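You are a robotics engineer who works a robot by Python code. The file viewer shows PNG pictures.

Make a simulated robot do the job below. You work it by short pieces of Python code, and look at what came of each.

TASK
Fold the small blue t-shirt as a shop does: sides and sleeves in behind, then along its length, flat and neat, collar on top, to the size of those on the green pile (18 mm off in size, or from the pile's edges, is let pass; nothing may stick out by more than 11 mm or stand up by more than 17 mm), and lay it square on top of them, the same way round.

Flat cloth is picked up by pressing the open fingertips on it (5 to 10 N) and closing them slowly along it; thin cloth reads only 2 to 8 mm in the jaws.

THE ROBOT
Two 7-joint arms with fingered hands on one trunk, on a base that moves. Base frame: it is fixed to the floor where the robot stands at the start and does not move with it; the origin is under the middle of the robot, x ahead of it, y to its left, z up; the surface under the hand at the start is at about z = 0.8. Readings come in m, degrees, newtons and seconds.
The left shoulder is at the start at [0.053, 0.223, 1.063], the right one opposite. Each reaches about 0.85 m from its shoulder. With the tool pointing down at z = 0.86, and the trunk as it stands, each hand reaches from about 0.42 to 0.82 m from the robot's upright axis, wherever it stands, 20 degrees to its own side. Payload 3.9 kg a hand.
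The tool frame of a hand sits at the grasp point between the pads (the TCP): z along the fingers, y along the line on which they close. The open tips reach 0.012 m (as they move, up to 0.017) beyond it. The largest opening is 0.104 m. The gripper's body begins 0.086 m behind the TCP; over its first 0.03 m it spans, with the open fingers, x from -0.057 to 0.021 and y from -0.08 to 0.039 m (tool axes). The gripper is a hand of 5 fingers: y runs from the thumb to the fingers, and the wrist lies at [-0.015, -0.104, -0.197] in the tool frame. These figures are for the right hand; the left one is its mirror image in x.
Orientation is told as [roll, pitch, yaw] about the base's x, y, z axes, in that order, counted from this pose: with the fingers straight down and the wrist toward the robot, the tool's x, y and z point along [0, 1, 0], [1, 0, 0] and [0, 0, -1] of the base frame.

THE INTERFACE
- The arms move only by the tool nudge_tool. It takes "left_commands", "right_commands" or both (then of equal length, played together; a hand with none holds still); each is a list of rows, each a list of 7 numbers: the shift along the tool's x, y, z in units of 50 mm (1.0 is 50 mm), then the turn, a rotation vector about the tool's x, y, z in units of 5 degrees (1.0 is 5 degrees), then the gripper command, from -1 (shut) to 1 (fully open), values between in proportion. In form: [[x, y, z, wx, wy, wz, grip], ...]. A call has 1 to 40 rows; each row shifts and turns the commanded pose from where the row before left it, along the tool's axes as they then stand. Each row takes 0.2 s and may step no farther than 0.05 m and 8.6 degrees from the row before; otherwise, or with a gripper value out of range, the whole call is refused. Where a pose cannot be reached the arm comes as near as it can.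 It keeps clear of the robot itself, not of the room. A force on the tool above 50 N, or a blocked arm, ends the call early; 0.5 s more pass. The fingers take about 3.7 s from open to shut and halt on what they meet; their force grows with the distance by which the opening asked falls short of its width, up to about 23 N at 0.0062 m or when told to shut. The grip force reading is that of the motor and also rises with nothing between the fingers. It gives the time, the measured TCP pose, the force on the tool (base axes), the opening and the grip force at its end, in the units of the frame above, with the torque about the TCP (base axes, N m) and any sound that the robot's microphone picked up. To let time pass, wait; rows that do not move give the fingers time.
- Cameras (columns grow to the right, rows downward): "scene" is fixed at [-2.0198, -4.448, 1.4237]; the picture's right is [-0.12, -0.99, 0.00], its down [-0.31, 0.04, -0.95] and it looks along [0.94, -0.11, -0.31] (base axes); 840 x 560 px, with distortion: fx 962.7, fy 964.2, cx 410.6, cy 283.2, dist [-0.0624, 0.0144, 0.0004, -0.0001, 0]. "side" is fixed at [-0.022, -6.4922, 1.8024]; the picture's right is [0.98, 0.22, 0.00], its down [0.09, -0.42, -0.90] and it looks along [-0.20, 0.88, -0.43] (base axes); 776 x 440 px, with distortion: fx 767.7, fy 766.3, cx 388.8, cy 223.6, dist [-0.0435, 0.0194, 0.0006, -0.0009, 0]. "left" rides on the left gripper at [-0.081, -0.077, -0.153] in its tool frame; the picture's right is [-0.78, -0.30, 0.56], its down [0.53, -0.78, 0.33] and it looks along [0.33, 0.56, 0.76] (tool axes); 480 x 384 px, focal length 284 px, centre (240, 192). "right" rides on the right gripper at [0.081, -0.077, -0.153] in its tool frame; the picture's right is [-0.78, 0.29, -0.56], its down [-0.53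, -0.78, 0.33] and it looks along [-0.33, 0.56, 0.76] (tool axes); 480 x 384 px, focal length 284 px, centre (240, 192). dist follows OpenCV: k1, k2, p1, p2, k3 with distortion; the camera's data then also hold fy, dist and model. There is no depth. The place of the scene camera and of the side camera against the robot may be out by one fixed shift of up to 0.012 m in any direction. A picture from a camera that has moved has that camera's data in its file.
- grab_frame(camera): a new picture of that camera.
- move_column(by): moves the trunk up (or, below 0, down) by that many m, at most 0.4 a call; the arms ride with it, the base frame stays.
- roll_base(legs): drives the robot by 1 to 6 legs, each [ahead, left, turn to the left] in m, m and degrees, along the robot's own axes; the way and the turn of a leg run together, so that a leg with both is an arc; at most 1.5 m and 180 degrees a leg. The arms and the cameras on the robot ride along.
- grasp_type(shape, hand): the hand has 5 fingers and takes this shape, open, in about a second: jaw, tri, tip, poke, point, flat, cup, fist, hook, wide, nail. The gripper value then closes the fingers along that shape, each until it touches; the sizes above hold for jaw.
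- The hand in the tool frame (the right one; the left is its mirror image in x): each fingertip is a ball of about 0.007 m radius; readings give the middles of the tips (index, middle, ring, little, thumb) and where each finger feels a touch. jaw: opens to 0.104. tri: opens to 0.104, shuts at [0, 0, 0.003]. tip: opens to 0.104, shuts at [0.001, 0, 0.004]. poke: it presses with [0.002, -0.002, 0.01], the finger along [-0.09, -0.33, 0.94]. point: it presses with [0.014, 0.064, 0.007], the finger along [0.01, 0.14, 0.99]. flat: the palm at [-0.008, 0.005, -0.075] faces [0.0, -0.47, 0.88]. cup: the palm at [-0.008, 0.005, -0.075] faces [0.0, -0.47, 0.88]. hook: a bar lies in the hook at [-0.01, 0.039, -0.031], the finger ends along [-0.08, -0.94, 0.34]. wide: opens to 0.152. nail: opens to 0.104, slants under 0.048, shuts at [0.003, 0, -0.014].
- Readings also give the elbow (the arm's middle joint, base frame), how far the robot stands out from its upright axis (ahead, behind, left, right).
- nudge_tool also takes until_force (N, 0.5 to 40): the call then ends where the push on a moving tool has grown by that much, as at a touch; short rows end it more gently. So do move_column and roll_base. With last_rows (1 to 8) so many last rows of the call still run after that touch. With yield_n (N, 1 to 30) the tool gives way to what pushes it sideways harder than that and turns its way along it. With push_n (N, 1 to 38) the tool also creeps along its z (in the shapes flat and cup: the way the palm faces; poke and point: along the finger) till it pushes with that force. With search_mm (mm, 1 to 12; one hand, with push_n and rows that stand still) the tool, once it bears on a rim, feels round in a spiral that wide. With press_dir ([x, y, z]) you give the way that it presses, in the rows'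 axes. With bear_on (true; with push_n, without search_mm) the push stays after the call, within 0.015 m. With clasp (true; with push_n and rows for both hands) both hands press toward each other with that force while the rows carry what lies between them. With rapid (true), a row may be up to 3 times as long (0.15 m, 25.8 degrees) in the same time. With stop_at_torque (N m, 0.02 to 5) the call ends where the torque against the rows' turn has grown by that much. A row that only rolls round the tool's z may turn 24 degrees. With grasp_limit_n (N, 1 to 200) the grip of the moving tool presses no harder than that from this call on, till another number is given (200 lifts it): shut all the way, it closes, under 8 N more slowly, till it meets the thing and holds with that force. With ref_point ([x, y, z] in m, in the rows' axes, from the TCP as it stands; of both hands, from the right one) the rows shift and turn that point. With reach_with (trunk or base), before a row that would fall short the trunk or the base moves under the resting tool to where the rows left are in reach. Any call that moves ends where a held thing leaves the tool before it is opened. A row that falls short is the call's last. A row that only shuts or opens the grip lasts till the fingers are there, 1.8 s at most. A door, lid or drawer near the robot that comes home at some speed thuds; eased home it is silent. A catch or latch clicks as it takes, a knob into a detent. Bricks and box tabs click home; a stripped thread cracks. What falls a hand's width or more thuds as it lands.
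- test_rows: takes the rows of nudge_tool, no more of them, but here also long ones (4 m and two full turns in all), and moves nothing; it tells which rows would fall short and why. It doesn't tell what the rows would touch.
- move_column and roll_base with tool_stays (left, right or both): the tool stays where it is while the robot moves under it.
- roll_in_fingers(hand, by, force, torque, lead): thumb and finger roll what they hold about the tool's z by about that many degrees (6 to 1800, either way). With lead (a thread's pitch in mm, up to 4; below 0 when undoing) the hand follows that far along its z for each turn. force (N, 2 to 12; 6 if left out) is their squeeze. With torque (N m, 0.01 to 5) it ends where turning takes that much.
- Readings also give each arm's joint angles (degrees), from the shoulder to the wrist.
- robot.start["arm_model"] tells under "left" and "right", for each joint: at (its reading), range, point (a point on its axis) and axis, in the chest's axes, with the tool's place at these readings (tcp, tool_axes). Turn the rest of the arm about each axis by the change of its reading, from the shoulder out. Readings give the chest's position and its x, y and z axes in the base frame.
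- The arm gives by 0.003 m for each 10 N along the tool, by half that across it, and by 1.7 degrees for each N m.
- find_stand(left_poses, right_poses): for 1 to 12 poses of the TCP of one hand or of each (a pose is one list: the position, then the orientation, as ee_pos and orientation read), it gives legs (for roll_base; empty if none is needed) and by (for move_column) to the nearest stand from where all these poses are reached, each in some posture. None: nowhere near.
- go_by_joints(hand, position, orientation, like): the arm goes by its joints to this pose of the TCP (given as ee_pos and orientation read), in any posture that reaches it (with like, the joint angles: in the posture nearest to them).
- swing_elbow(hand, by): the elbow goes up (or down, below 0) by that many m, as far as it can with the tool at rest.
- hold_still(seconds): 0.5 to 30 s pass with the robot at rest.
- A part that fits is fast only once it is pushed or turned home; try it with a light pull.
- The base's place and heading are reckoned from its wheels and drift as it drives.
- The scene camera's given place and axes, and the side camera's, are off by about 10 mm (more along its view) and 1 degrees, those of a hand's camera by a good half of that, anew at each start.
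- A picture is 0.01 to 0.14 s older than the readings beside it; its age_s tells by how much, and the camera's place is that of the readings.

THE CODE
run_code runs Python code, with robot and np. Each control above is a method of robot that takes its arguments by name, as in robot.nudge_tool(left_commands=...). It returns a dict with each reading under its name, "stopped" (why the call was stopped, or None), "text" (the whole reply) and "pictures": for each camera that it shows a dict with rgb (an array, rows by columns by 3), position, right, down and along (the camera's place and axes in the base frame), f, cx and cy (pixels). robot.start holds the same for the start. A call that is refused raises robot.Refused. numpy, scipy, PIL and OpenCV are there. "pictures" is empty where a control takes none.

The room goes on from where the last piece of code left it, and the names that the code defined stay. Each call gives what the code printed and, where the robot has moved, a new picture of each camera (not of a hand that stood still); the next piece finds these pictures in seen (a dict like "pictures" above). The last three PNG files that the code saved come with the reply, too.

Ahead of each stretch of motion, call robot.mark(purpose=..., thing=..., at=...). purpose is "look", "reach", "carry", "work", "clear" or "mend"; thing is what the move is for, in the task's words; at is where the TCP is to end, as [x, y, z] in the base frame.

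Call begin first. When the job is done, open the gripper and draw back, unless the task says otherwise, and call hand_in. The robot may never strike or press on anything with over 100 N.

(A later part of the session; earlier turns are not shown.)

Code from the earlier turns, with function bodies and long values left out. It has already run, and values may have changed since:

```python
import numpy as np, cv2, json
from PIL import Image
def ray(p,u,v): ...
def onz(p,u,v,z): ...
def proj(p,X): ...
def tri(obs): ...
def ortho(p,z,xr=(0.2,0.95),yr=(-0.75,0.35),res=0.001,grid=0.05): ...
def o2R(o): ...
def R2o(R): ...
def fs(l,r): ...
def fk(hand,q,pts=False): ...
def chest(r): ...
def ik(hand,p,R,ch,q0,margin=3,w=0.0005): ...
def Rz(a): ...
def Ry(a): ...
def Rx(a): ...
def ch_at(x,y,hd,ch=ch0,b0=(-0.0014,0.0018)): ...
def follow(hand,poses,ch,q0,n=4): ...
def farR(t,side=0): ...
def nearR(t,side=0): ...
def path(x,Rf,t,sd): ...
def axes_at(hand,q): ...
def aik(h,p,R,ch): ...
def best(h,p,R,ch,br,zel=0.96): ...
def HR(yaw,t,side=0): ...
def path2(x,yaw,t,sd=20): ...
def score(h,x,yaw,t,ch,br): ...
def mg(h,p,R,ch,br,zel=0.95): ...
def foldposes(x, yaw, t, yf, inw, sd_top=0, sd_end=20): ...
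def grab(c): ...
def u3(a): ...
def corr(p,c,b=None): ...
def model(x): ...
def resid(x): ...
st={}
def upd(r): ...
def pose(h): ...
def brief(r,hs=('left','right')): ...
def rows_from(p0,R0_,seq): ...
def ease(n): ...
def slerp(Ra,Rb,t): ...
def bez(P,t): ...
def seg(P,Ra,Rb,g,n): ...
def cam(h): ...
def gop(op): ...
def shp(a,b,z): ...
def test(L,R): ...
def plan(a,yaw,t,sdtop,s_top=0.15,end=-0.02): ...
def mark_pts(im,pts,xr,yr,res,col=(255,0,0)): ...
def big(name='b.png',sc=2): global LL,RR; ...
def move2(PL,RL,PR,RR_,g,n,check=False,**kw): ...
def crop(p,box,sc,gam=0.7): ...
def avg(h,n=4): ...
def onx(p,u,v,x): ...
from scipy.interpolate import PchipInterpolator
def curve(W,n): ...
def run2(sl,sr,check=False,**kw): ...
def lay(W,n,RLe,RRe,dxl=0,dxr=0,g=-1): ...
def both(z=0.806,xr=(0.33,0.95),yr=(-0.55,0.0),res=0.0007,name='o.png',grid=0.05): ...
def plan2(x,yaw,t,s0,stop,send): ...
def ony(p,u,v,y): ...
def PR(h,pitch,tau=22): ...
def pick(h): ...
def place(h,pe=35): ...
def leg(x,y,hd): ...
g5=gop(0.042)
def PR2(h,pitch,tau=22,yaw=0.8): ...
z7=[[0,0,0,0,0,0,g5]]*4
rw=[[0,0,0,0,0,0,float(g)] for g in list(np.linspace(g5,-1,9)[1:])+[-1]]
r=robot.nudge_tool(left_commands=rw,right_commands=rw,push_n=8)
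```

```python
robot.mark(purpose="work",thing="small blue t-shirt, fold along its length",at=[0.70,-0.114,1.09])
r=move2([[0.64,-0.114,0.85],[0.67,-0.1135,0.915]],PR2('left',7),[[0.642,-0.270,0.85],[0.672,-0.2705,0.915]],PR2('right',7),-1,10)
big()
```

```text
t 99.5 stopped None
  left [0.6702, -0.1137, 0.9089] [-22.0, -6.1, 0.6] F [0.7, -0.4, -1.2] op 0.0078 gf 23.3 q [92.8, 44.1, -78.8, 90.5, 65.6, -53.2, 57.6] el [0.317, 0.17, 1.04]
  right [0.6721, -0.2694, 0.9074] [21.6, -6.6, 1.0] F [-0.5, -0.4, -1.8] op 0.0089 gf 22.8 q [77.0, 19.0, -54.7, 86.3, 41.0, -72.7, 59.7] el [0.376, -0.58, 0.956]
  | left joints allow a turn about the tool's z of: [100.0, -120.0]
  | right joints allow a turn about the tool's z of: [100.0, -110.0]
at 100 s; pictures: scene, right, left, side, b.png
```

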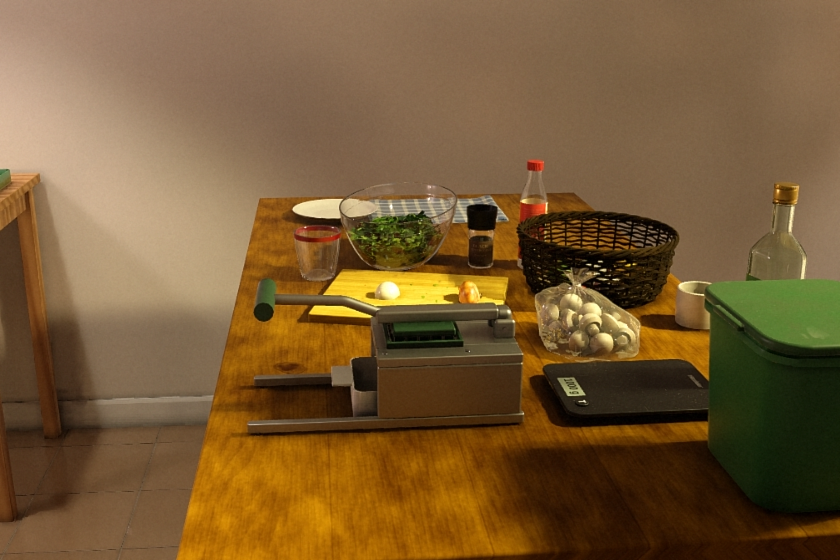

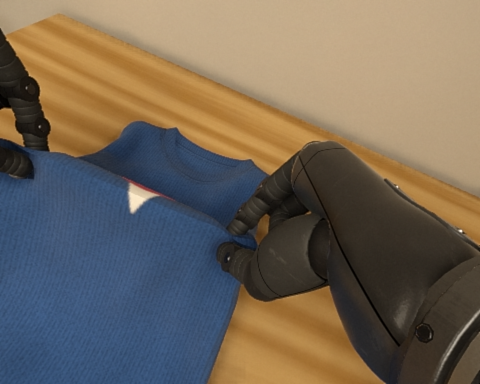

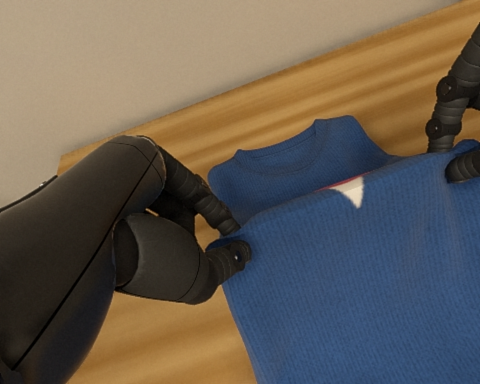

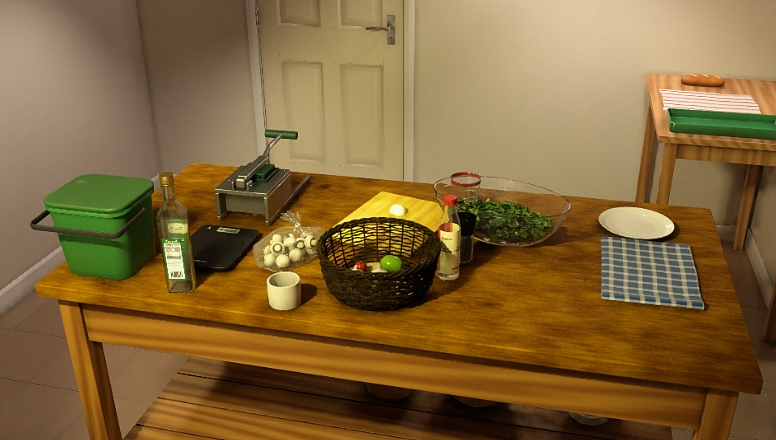

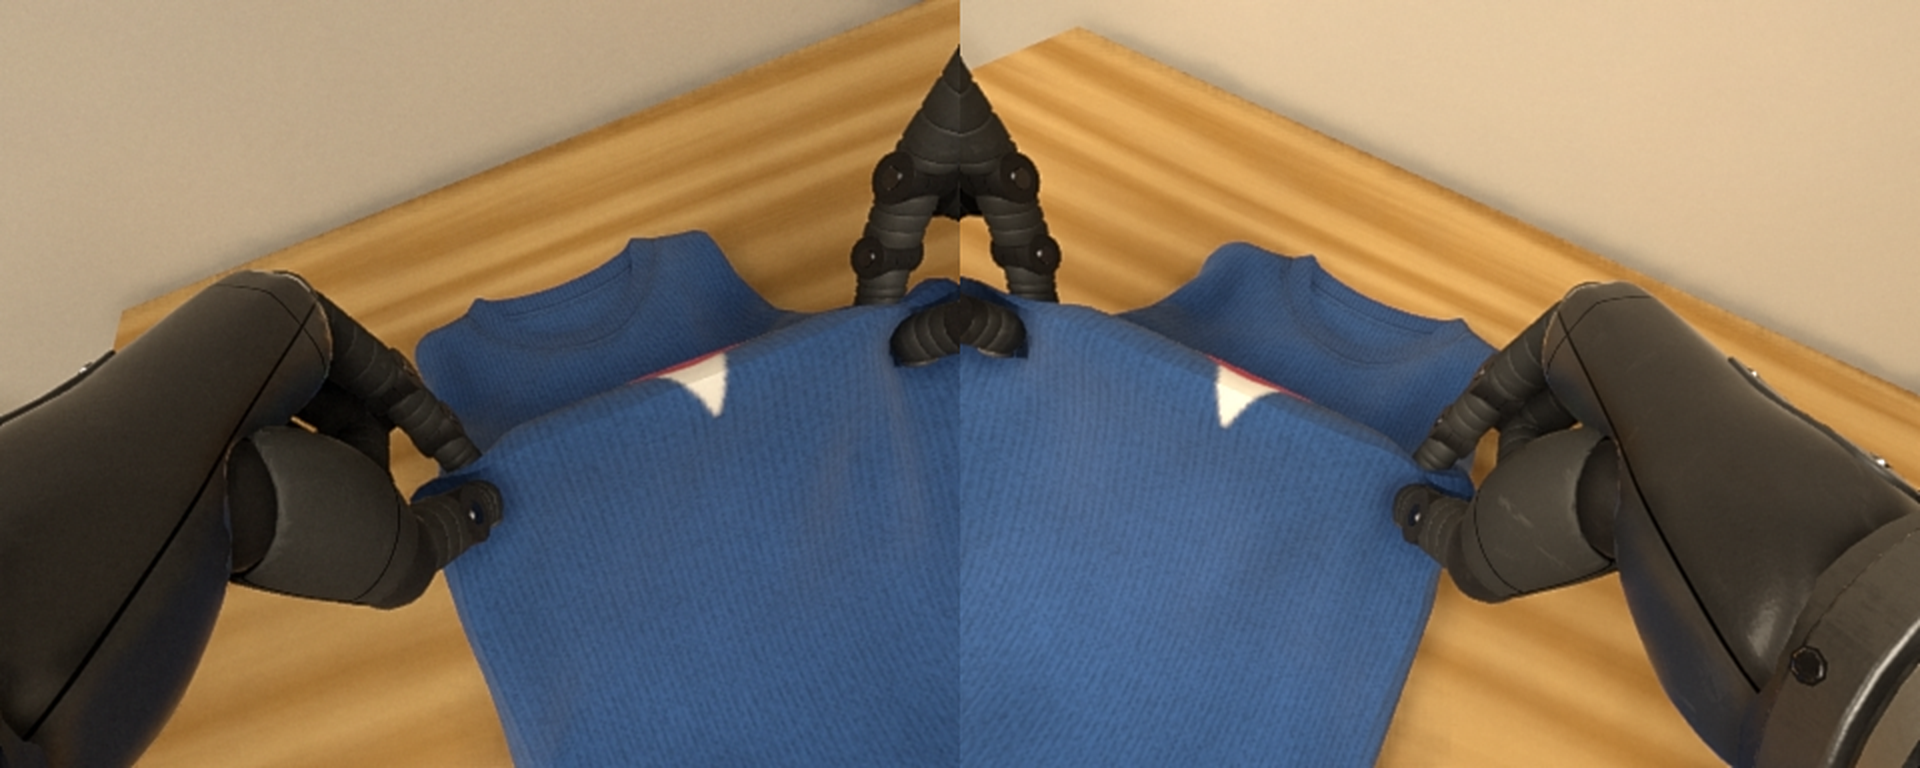

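```python
r=move2([[0.71,-0.113,0.99],[0.72,-0.113,1.085]],PR2('left',5),[[0.712,-0.270,0.99],[0.722,-0.270,1.085]],PR2('right',5),-1,15)
if r:
    big();H0=(LL,RR)
```

```text
t 103.1 stopped None
  left [0.7188, -0.1136, 1.0841] [-21.9, -5.4, 0.6] F [0.3, -0.7, -1.3] op 0.0078 gf 23.0 q [109.5, 30.6, -71.8, 64.1, 80.0, -68.8, 40.6] el [0.355, 0.107, 1.124]
  right [0.7223, -0.2703, 1.0849] [22.1, -4.9, 0.5] F [-0.2, -0.5, -1.8] op 0.0089 gf 22.9 q [100.9, 8.3, -49.6, 57.4, 53.5, -79.7, 46.4] el [0.404, -0.521, 1.089]
  | left joints allow a turn about the tool's z of: [60.0, -70.0]
  | right joints allow a turn about the tool's z of: [50.0, -60.0]
at 104 s; pictures: scene, right, left, side, b.png
```

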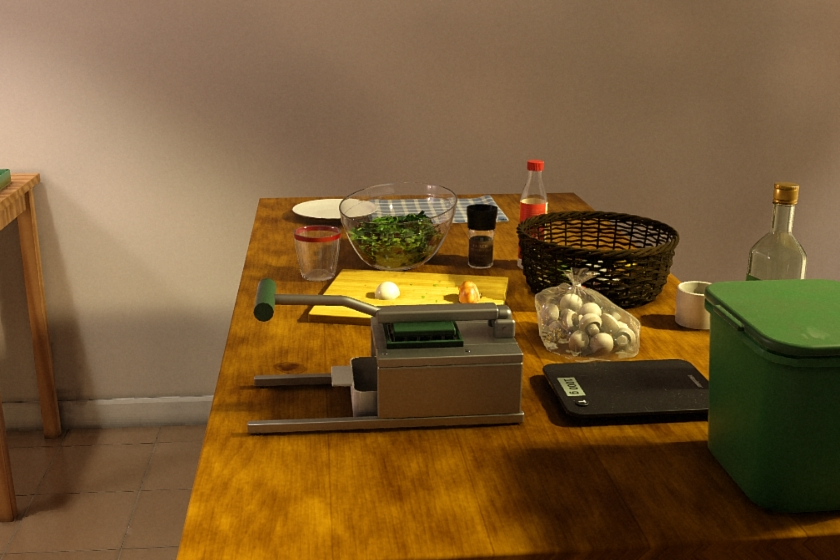

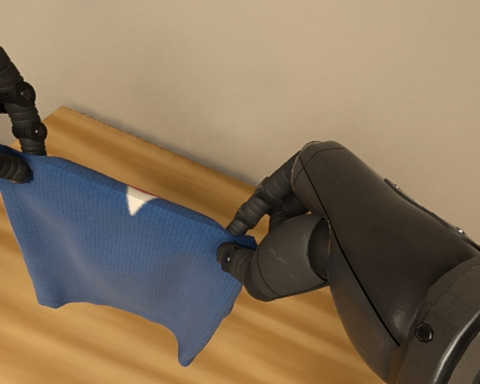

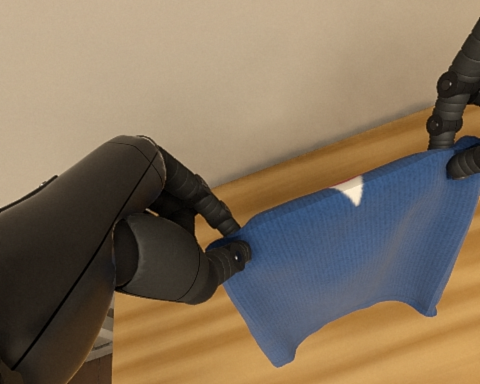

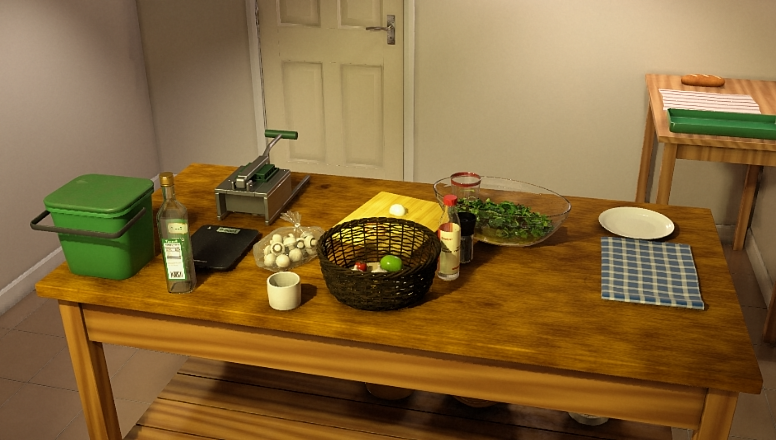

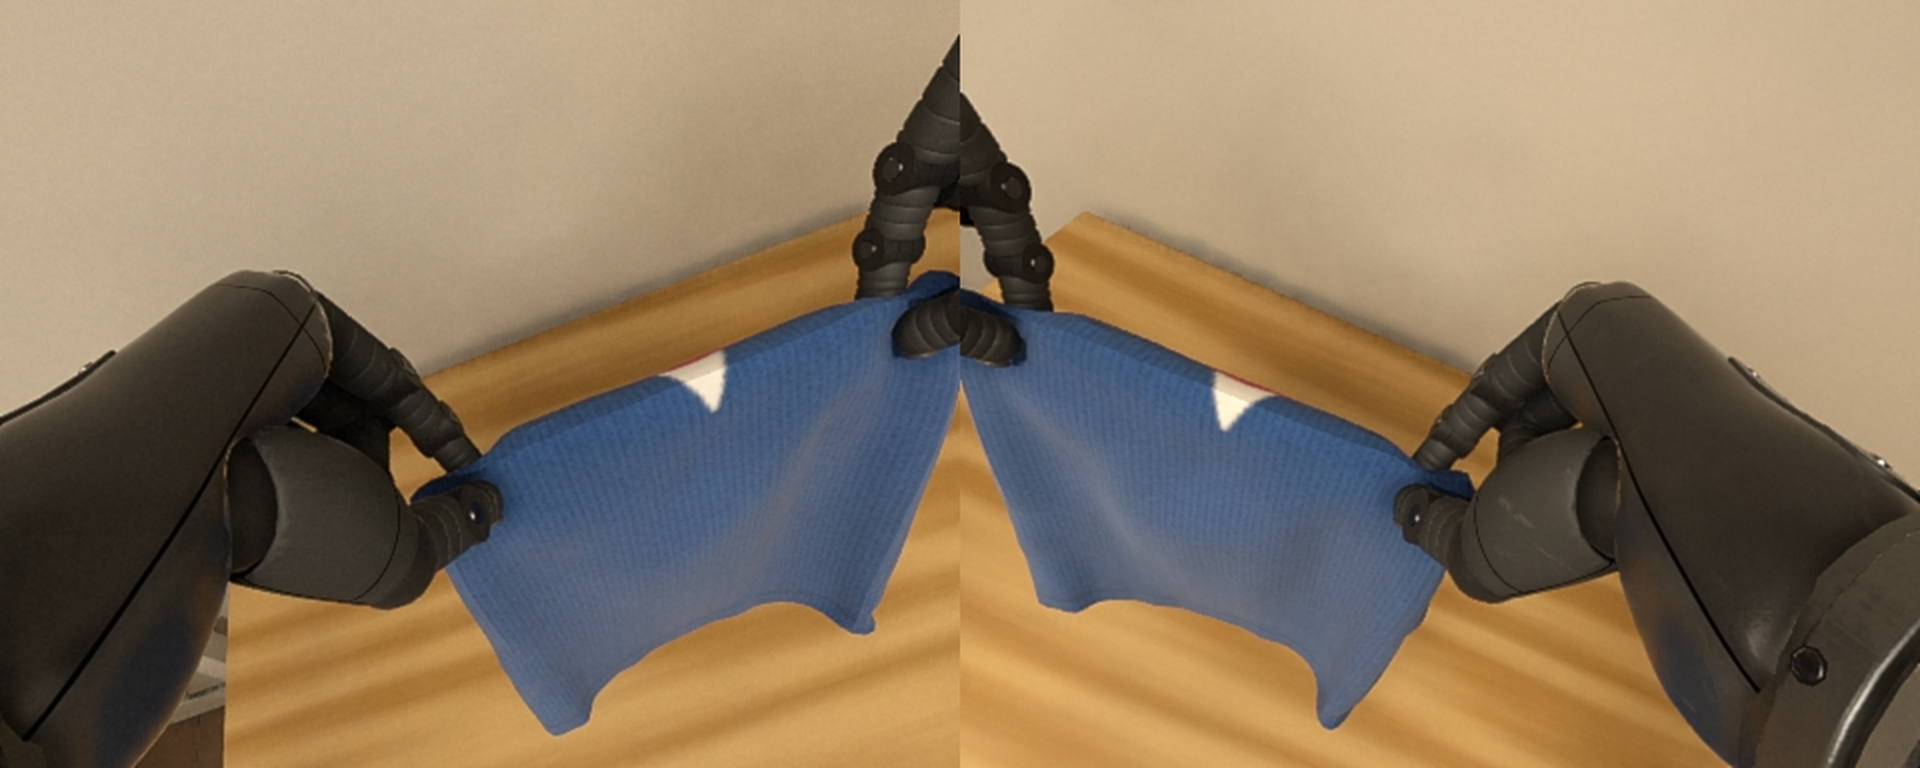

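```python
A=avg('left');B=avg('right')
Image.fromarray(np.hstack([crop(A,(200,130,480,384),3,0.65),crop(B,(0,130,280,384),3,0.65)])).save('c.png')
for nm,a,b in [('tip',(358,206),(133,215)),('Lc',(277,367),(39,302)),('Lc2',(293,360),(59,306)),('Rc',(435,316),(186,365))]:
    print(nm,tri([(A,*a),(B,*b)]))
for uv in [(297,345),(310,333),(340,316),(370,304),(400,302),(415,311)]: print(onz(A,*uv,0.86).round(3))
```

```text
tip (array([ 0.71514878, -0.19716732,  1.08526143]), [np.float64(0.0013206975545253176), np.float64(0.001320697554525399)])
Lc (array([ 0.67533493, -0.09710962,  0.88413262]), [np.float64(0.001758255037787877), np.float64(0.0017582550377879082)])
Lc2 (array([ 0.67848749, -0.11572619,  0.87697976]), [np.float64(0.0029955997231847866), np.float64(0.0029955997231847597)])
Rc (array([ 0.67059833, -0.27525961,  0.87938026]), [np.float64(0.0022751541006100365), np.float64(0.0022751541006099615)])
[ 0.691 -0.125  0.86 ]
[ 0.698 -0.145  0.86 ]
[ 0.704 -0.186  0.86 ]
[ 0.705 -0.225  0.86 ]
[ 0.696 -0.257  0.86 ]
[ 0.682 -0.266  0.86 ]
at 104 s; pictures: c.png
```

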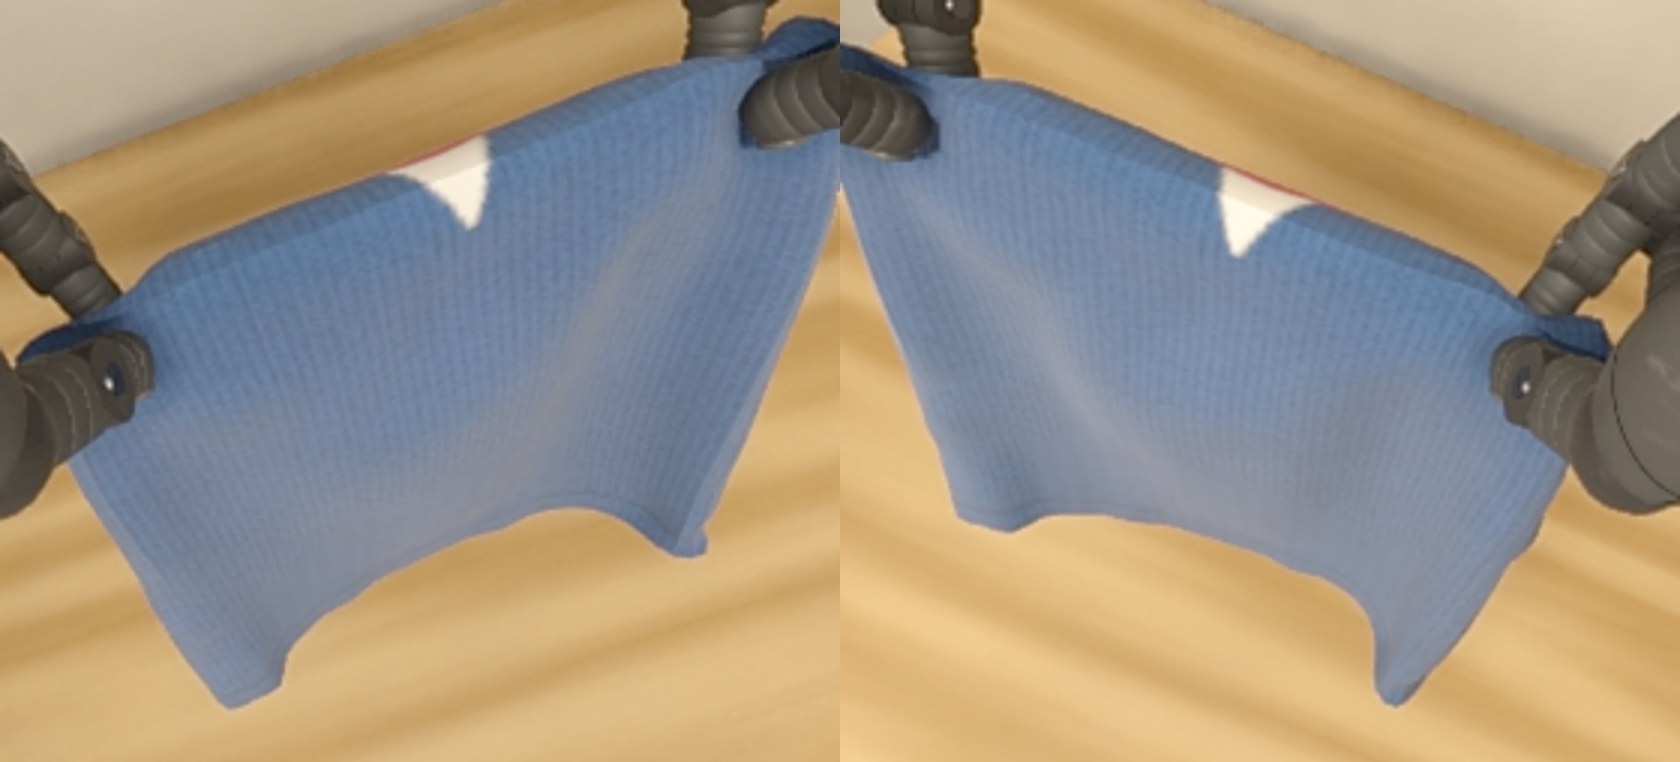

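```python
def place2(h):
    y=-0.614+(0.0785 if h=='left' else -0.0785)
    return [([0.70,y,1.07],PR(h,25)),([0.68,y,1.03],PR(h,25)),([0.53,y,0.95],PR(h,30)),([0.405,y,0.85],PR(h,35)),([0.385,y,0.87],PR(h,35)),([0.40,y,1.03],PR(h,5))]
for xb,yb in [(-0.11,-0.58),(-0.13,-0.58),(-0.11,-0.55)]:
    c2=ch_at(xb,yb,0)
    print(xb,yb,[[mg(h,p,R,c2,-1,0.8) for p,R in place2(h)] for h in('left','right')],best('right',*place2('right')[3],c2,-1,0.8).round(2))
robot.mark(purpose="carry",thing="folded blue t-shirt, to the green pile",at=[0.58,-0.43,1.085])
r=robot.roll_base(legs=[leg(-0.12,-0.585,0.9)]);brief(r);print(r['robot x, y, heading'],r['stands out'])
big();both(0.828,xr=(0.4,1.1),yr=(-0.9,-0.2),res=0.0008)
```

```text
-0.11 -0.58 [[33, 40, 39, 16, 11, 29], [41, 48, 37, 13, 8, 26]] [ 109.03   47.75 -131.39  130.25  -15.41  -62.38  134.59   13.75    0.17
   -1.04    1.09]
-0.13 -0.58 [[21, 35, 44, 20, 14, 33], [28, 43, 41, 17, 12, 30]] [ 106.02   48.36 -126.57  126.25  -14.02  -58.46  131.93   17.75    0.15
   -1.04    1.08]
-0.11 -0.55 [[29, 36, 41, 18, 13, 30], [42, 51, 36, 13, 8, 26]] [ 107.37   55.48 -129.47  130.25  -17.93  -56.18  131.63   13.75    0.14
   -1.04    1.08]
t 107.4 stopped None
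  left [0.5753, -0.4313, 1.0844] [-21.9, -5.5, 0.6] F [0.9, -0.7, -0.9] op 0.0078 gf 23.0 q [109.5, 30.5, -71.8, 63.9, 79.9, -68.8, 40.5] el [0.211, -0.21, 1.125]
  right [0.5783, -0.5882, 1.0845] [22.1, -4.9, 0.4] F [-0.4, -0.6, -1.5] op 0.0089 gf 23.3 q [100.8, 8.3, -49.6, 57.4, 53.4, -79.7, 46.4] el [0.259, -0.838, 1.089]
[-0.1254, -0.5851, 0.8] [0.74, 0.42, 0.45, 0.33]
at 108 s; pictures: scene, right, left, side, b.png, o.png
```

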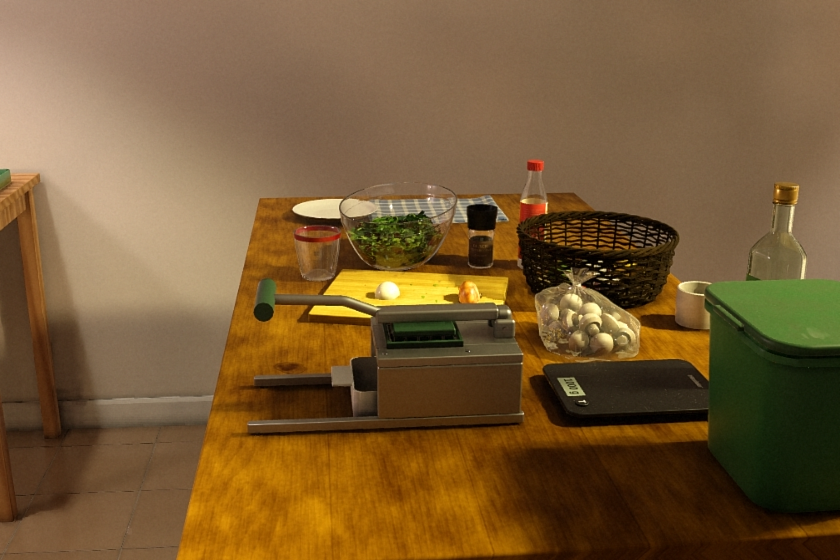

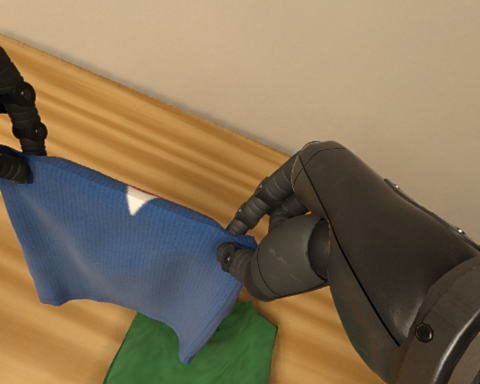

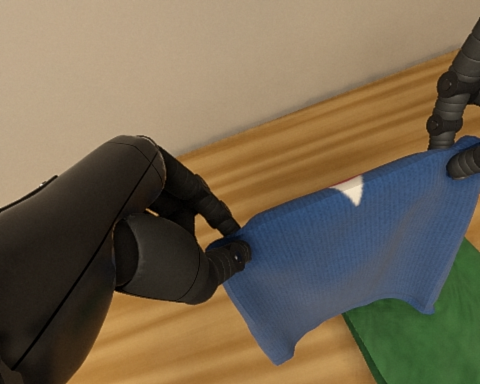

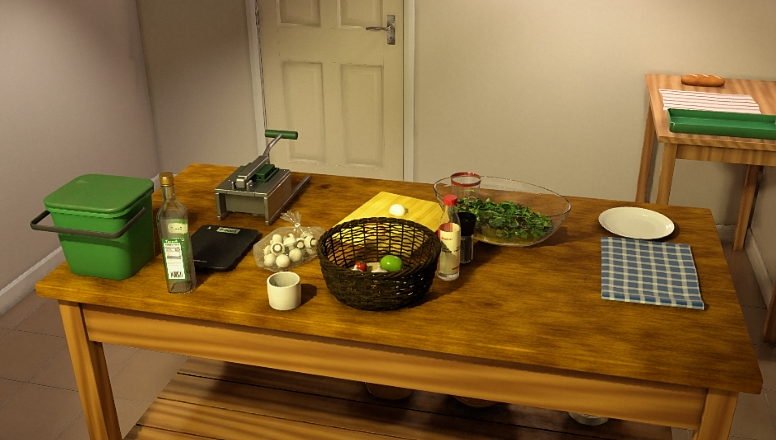

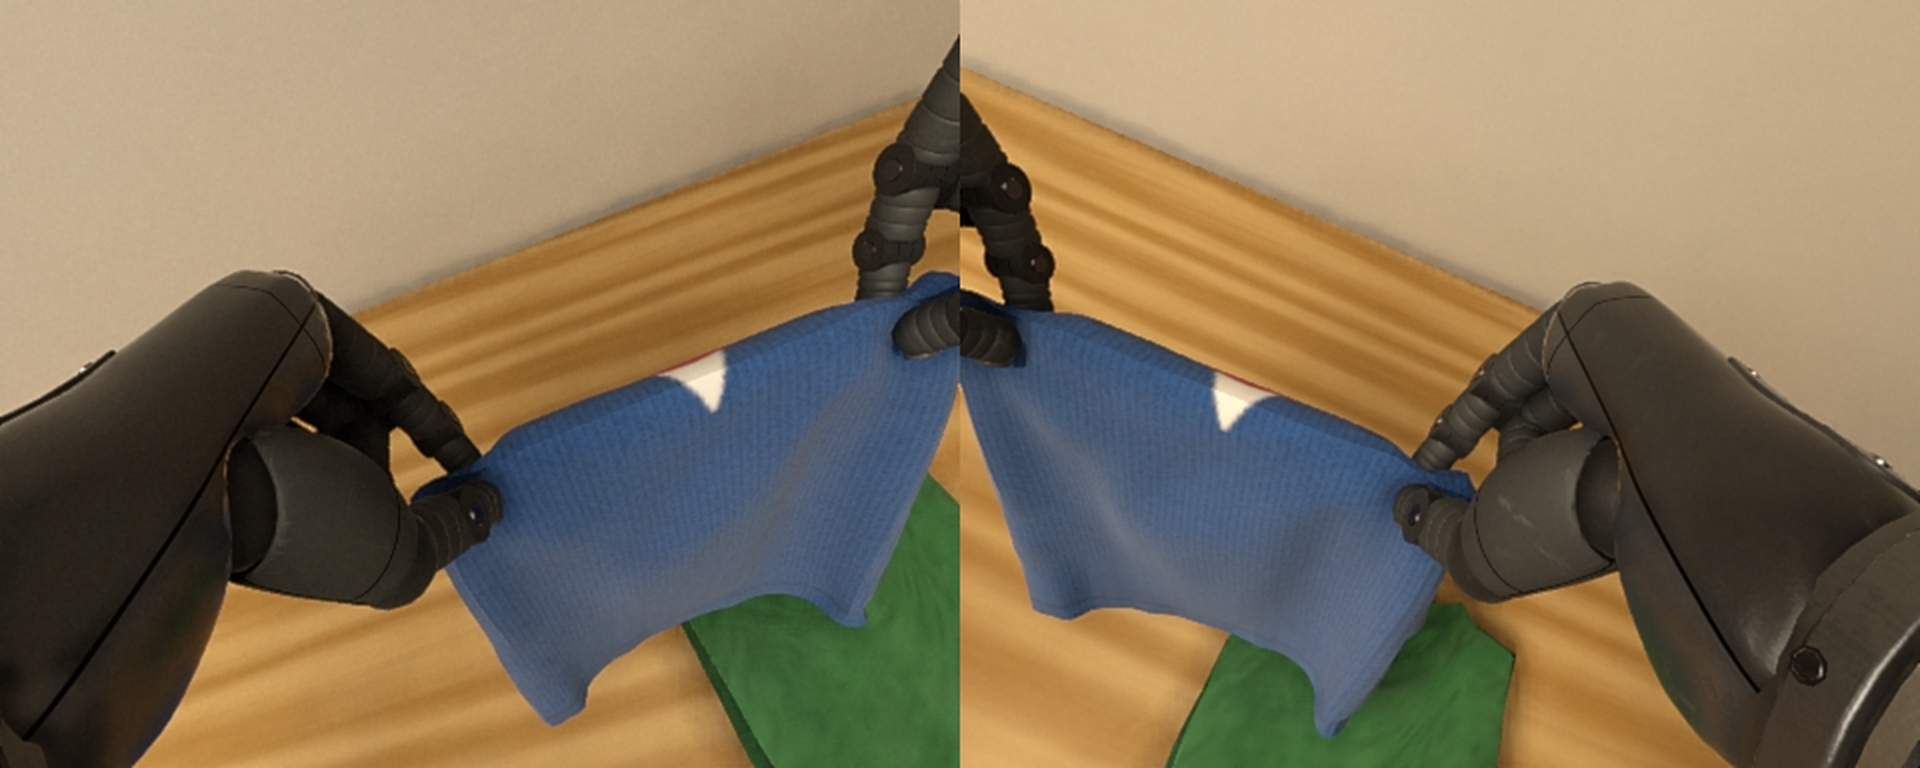

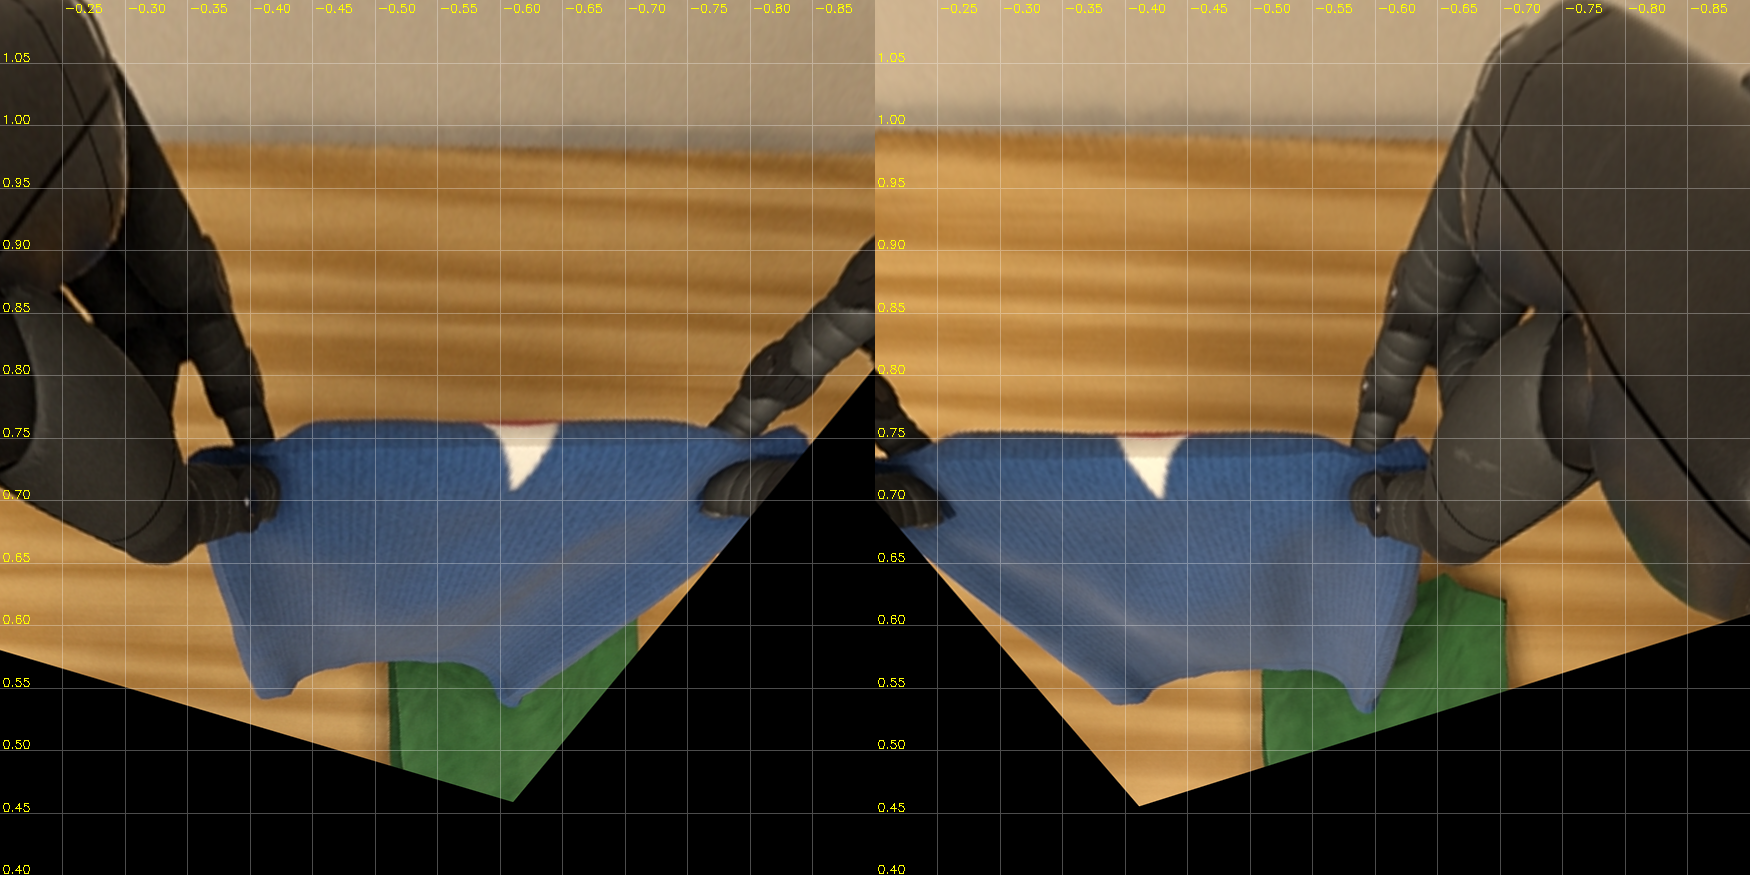

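```python
def pair(c,pitch,yaw=0.7,half=0.0785):
    c=np.array(c,float);d=Rz(yaw)@np.array([0,half,0])
    return (c+d,Rz(yaw)@PR('left',pitch)),(c-d,Rz(yaw)@PR('right',pitch))
def pairpath(W,n,g=-1,T=None):
    W=np.array(W,float);d=np.r_[0,np.cumsum(np.linalg.norm(np.diff(W[:,:3],axis=0),axis=1))]
    C=PchipInterpolator(d/d[-1],W)(ease(n) if T is None else T)
    P=[pair(c[:3],c[3]) for c in C]
    return [(a[0],a[1],g) for a,b in P],[(b[0],b[1],g) for a,b in P]
def cen(): return (pose('left')[0]+pose('right')[0])/2
c=cen()
sl,sr=pairpath([[*c,5],[0.65,-0.575,1.085,18],[0.70,-0.607,1.068,27],[0.705,-0.608,1.045,28],[0.685,-0.608,1.029,27],[0.625,-0.609,1.026,25]],24)
robot.mark(purpose="carry",thing="folded blue t-shirt, on the green pile",at=[0.41,-0.533,0.85])
r=run2(sl,sr)
if r: big();both(0.828,xr=(0.4,0.9),yr=(-0.85,-0.35),res=0.0006)
```

```text
t 114.3 stopped None
  left [0.6232, -0.5309, 1.0268] [-21.8, -24.9, 0.7] F [0.2, -0.1, -1.4] op 0.0078 gf 23.3 q [100.8, 24.1, -78.0, 71.7, 51.3, -46.6, 61.4] el [0.232, -0.244, 1.08]
  right [0.6253, -0.6877, 1.026] [22.3, -25.1, 0.4] F [-0.4, 0.5, -2.2] op 0.0063 gf 23.0 q [84.1, 24.3, -46.9, 74.1, 44.0, -57.1, 41.0] el [0.232, -0.928, 1.001]
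  | left joints allow a turn about the tool's z of: [20.0, -80.0]
  | right joints allow a turn about the tool's z of: [90.0, -70.0]
at 114 s; pictures: scene, right, left, side, b.png, o.png
```

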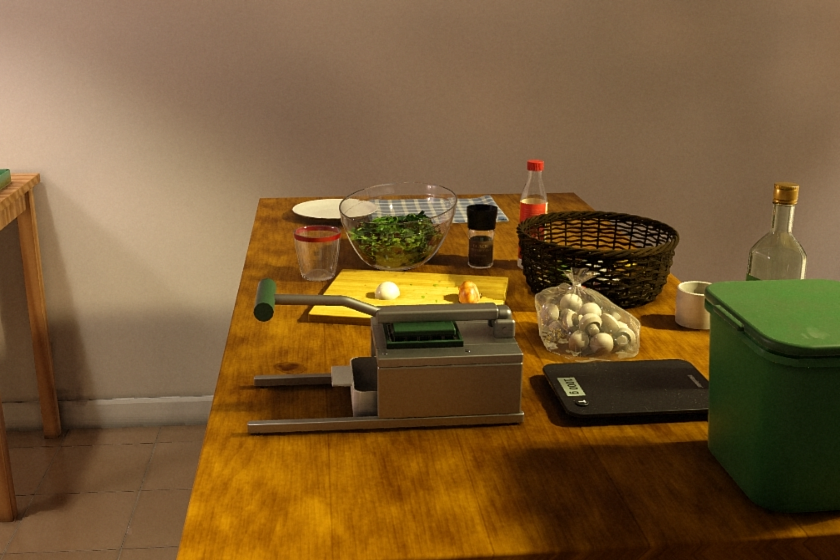

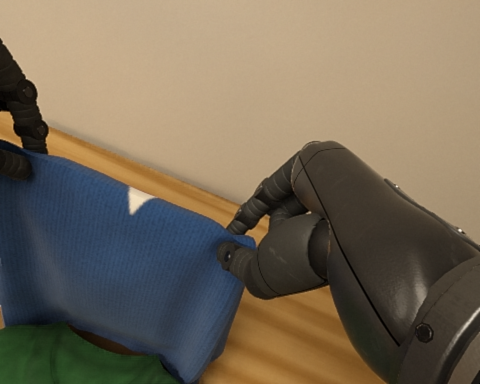

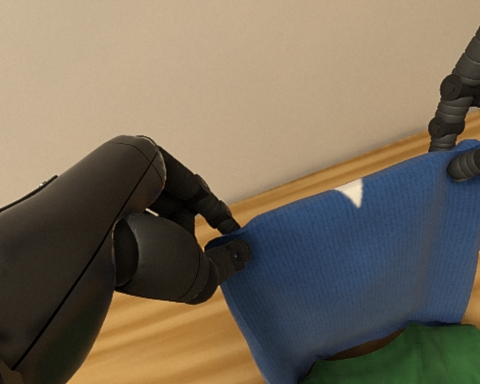

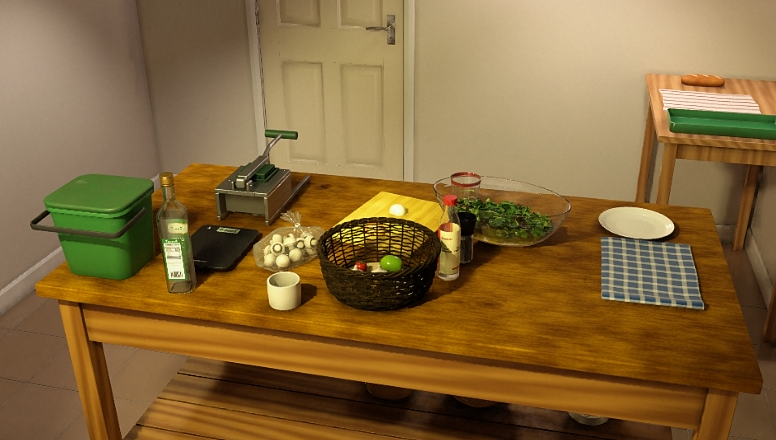

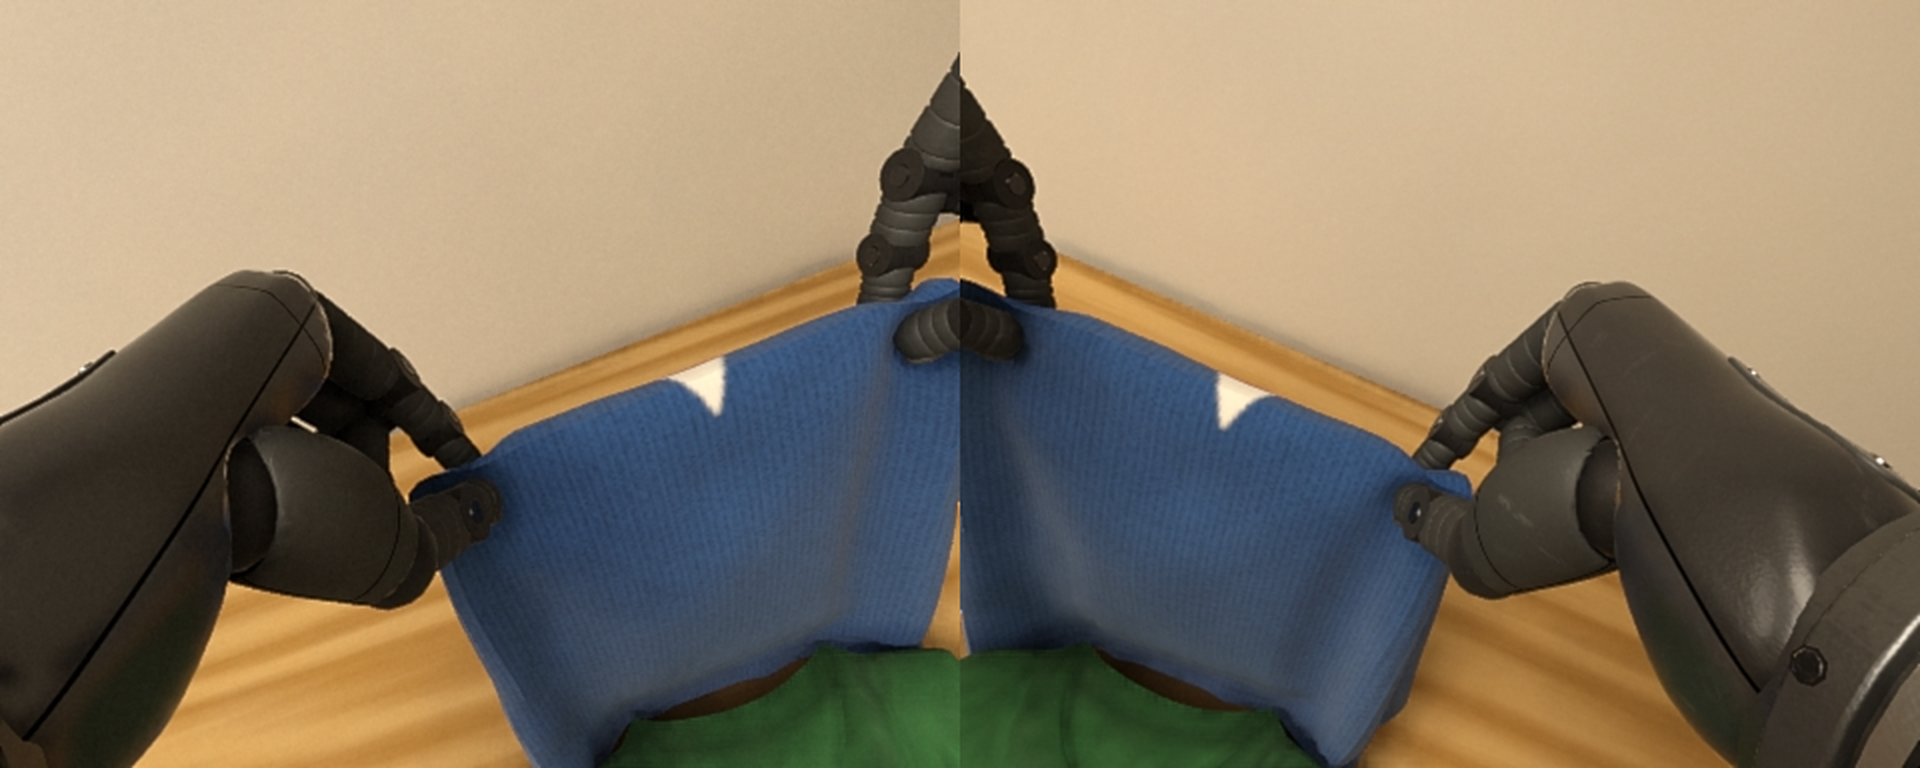

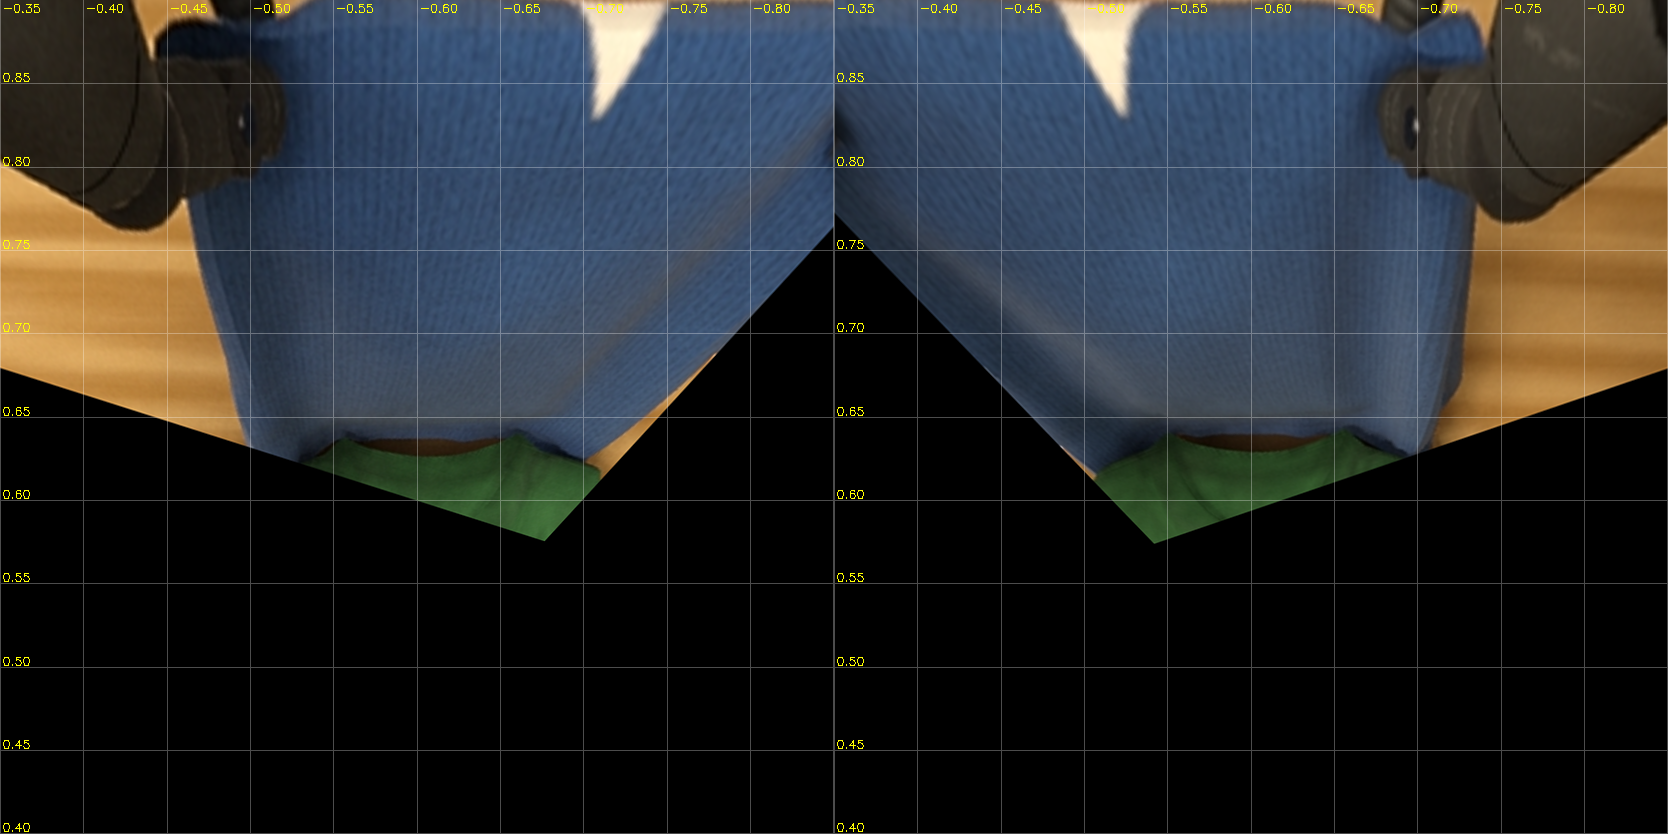

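```python
c=cen()
sl,sr=pairpath([[*c,25],[0.56,-0.613,0.977,27],[0.49,-0.614,0.913,31],[0.442,-0.613,0.871,34]],20)
r=run2(sl,sr)
if r: big();both(0.84,xr=(0.33,0.75),yr=(-0.82,-0.40),res=0.0005,grid=0.02)
```

```text
t 119.6 stopped None
  left [0.4417, -0.534, 0.8701] [-21.9, -34.0, 0.7] F [0.1, -0.1, -0.7] op 0.0076 gf 23.2 q [72.8, 41.2, -80.2, 119.7, -0.4, -60.6, 96.0] el [0.16, -0.16, 0.952]
  right [0.4425, -0.6922, 0.8713] [21.8, -33.8, 0.8] F [-0.4, 0.3, -2.0] op 0.0061 gf 22.7 q [45.1, 43.0, -45.5, 122.3, 8.2, -53.6, 68.3] el [0.095, -1.021, 0.8701]
  | left joints allow a turn about the tool's z of: [340.0, -100.0]
  | right joints allow a turn about the tool's z of: [80.0, -50.0]
at 121 s; pictures: scene, right, left, side, b.png, o.png
```

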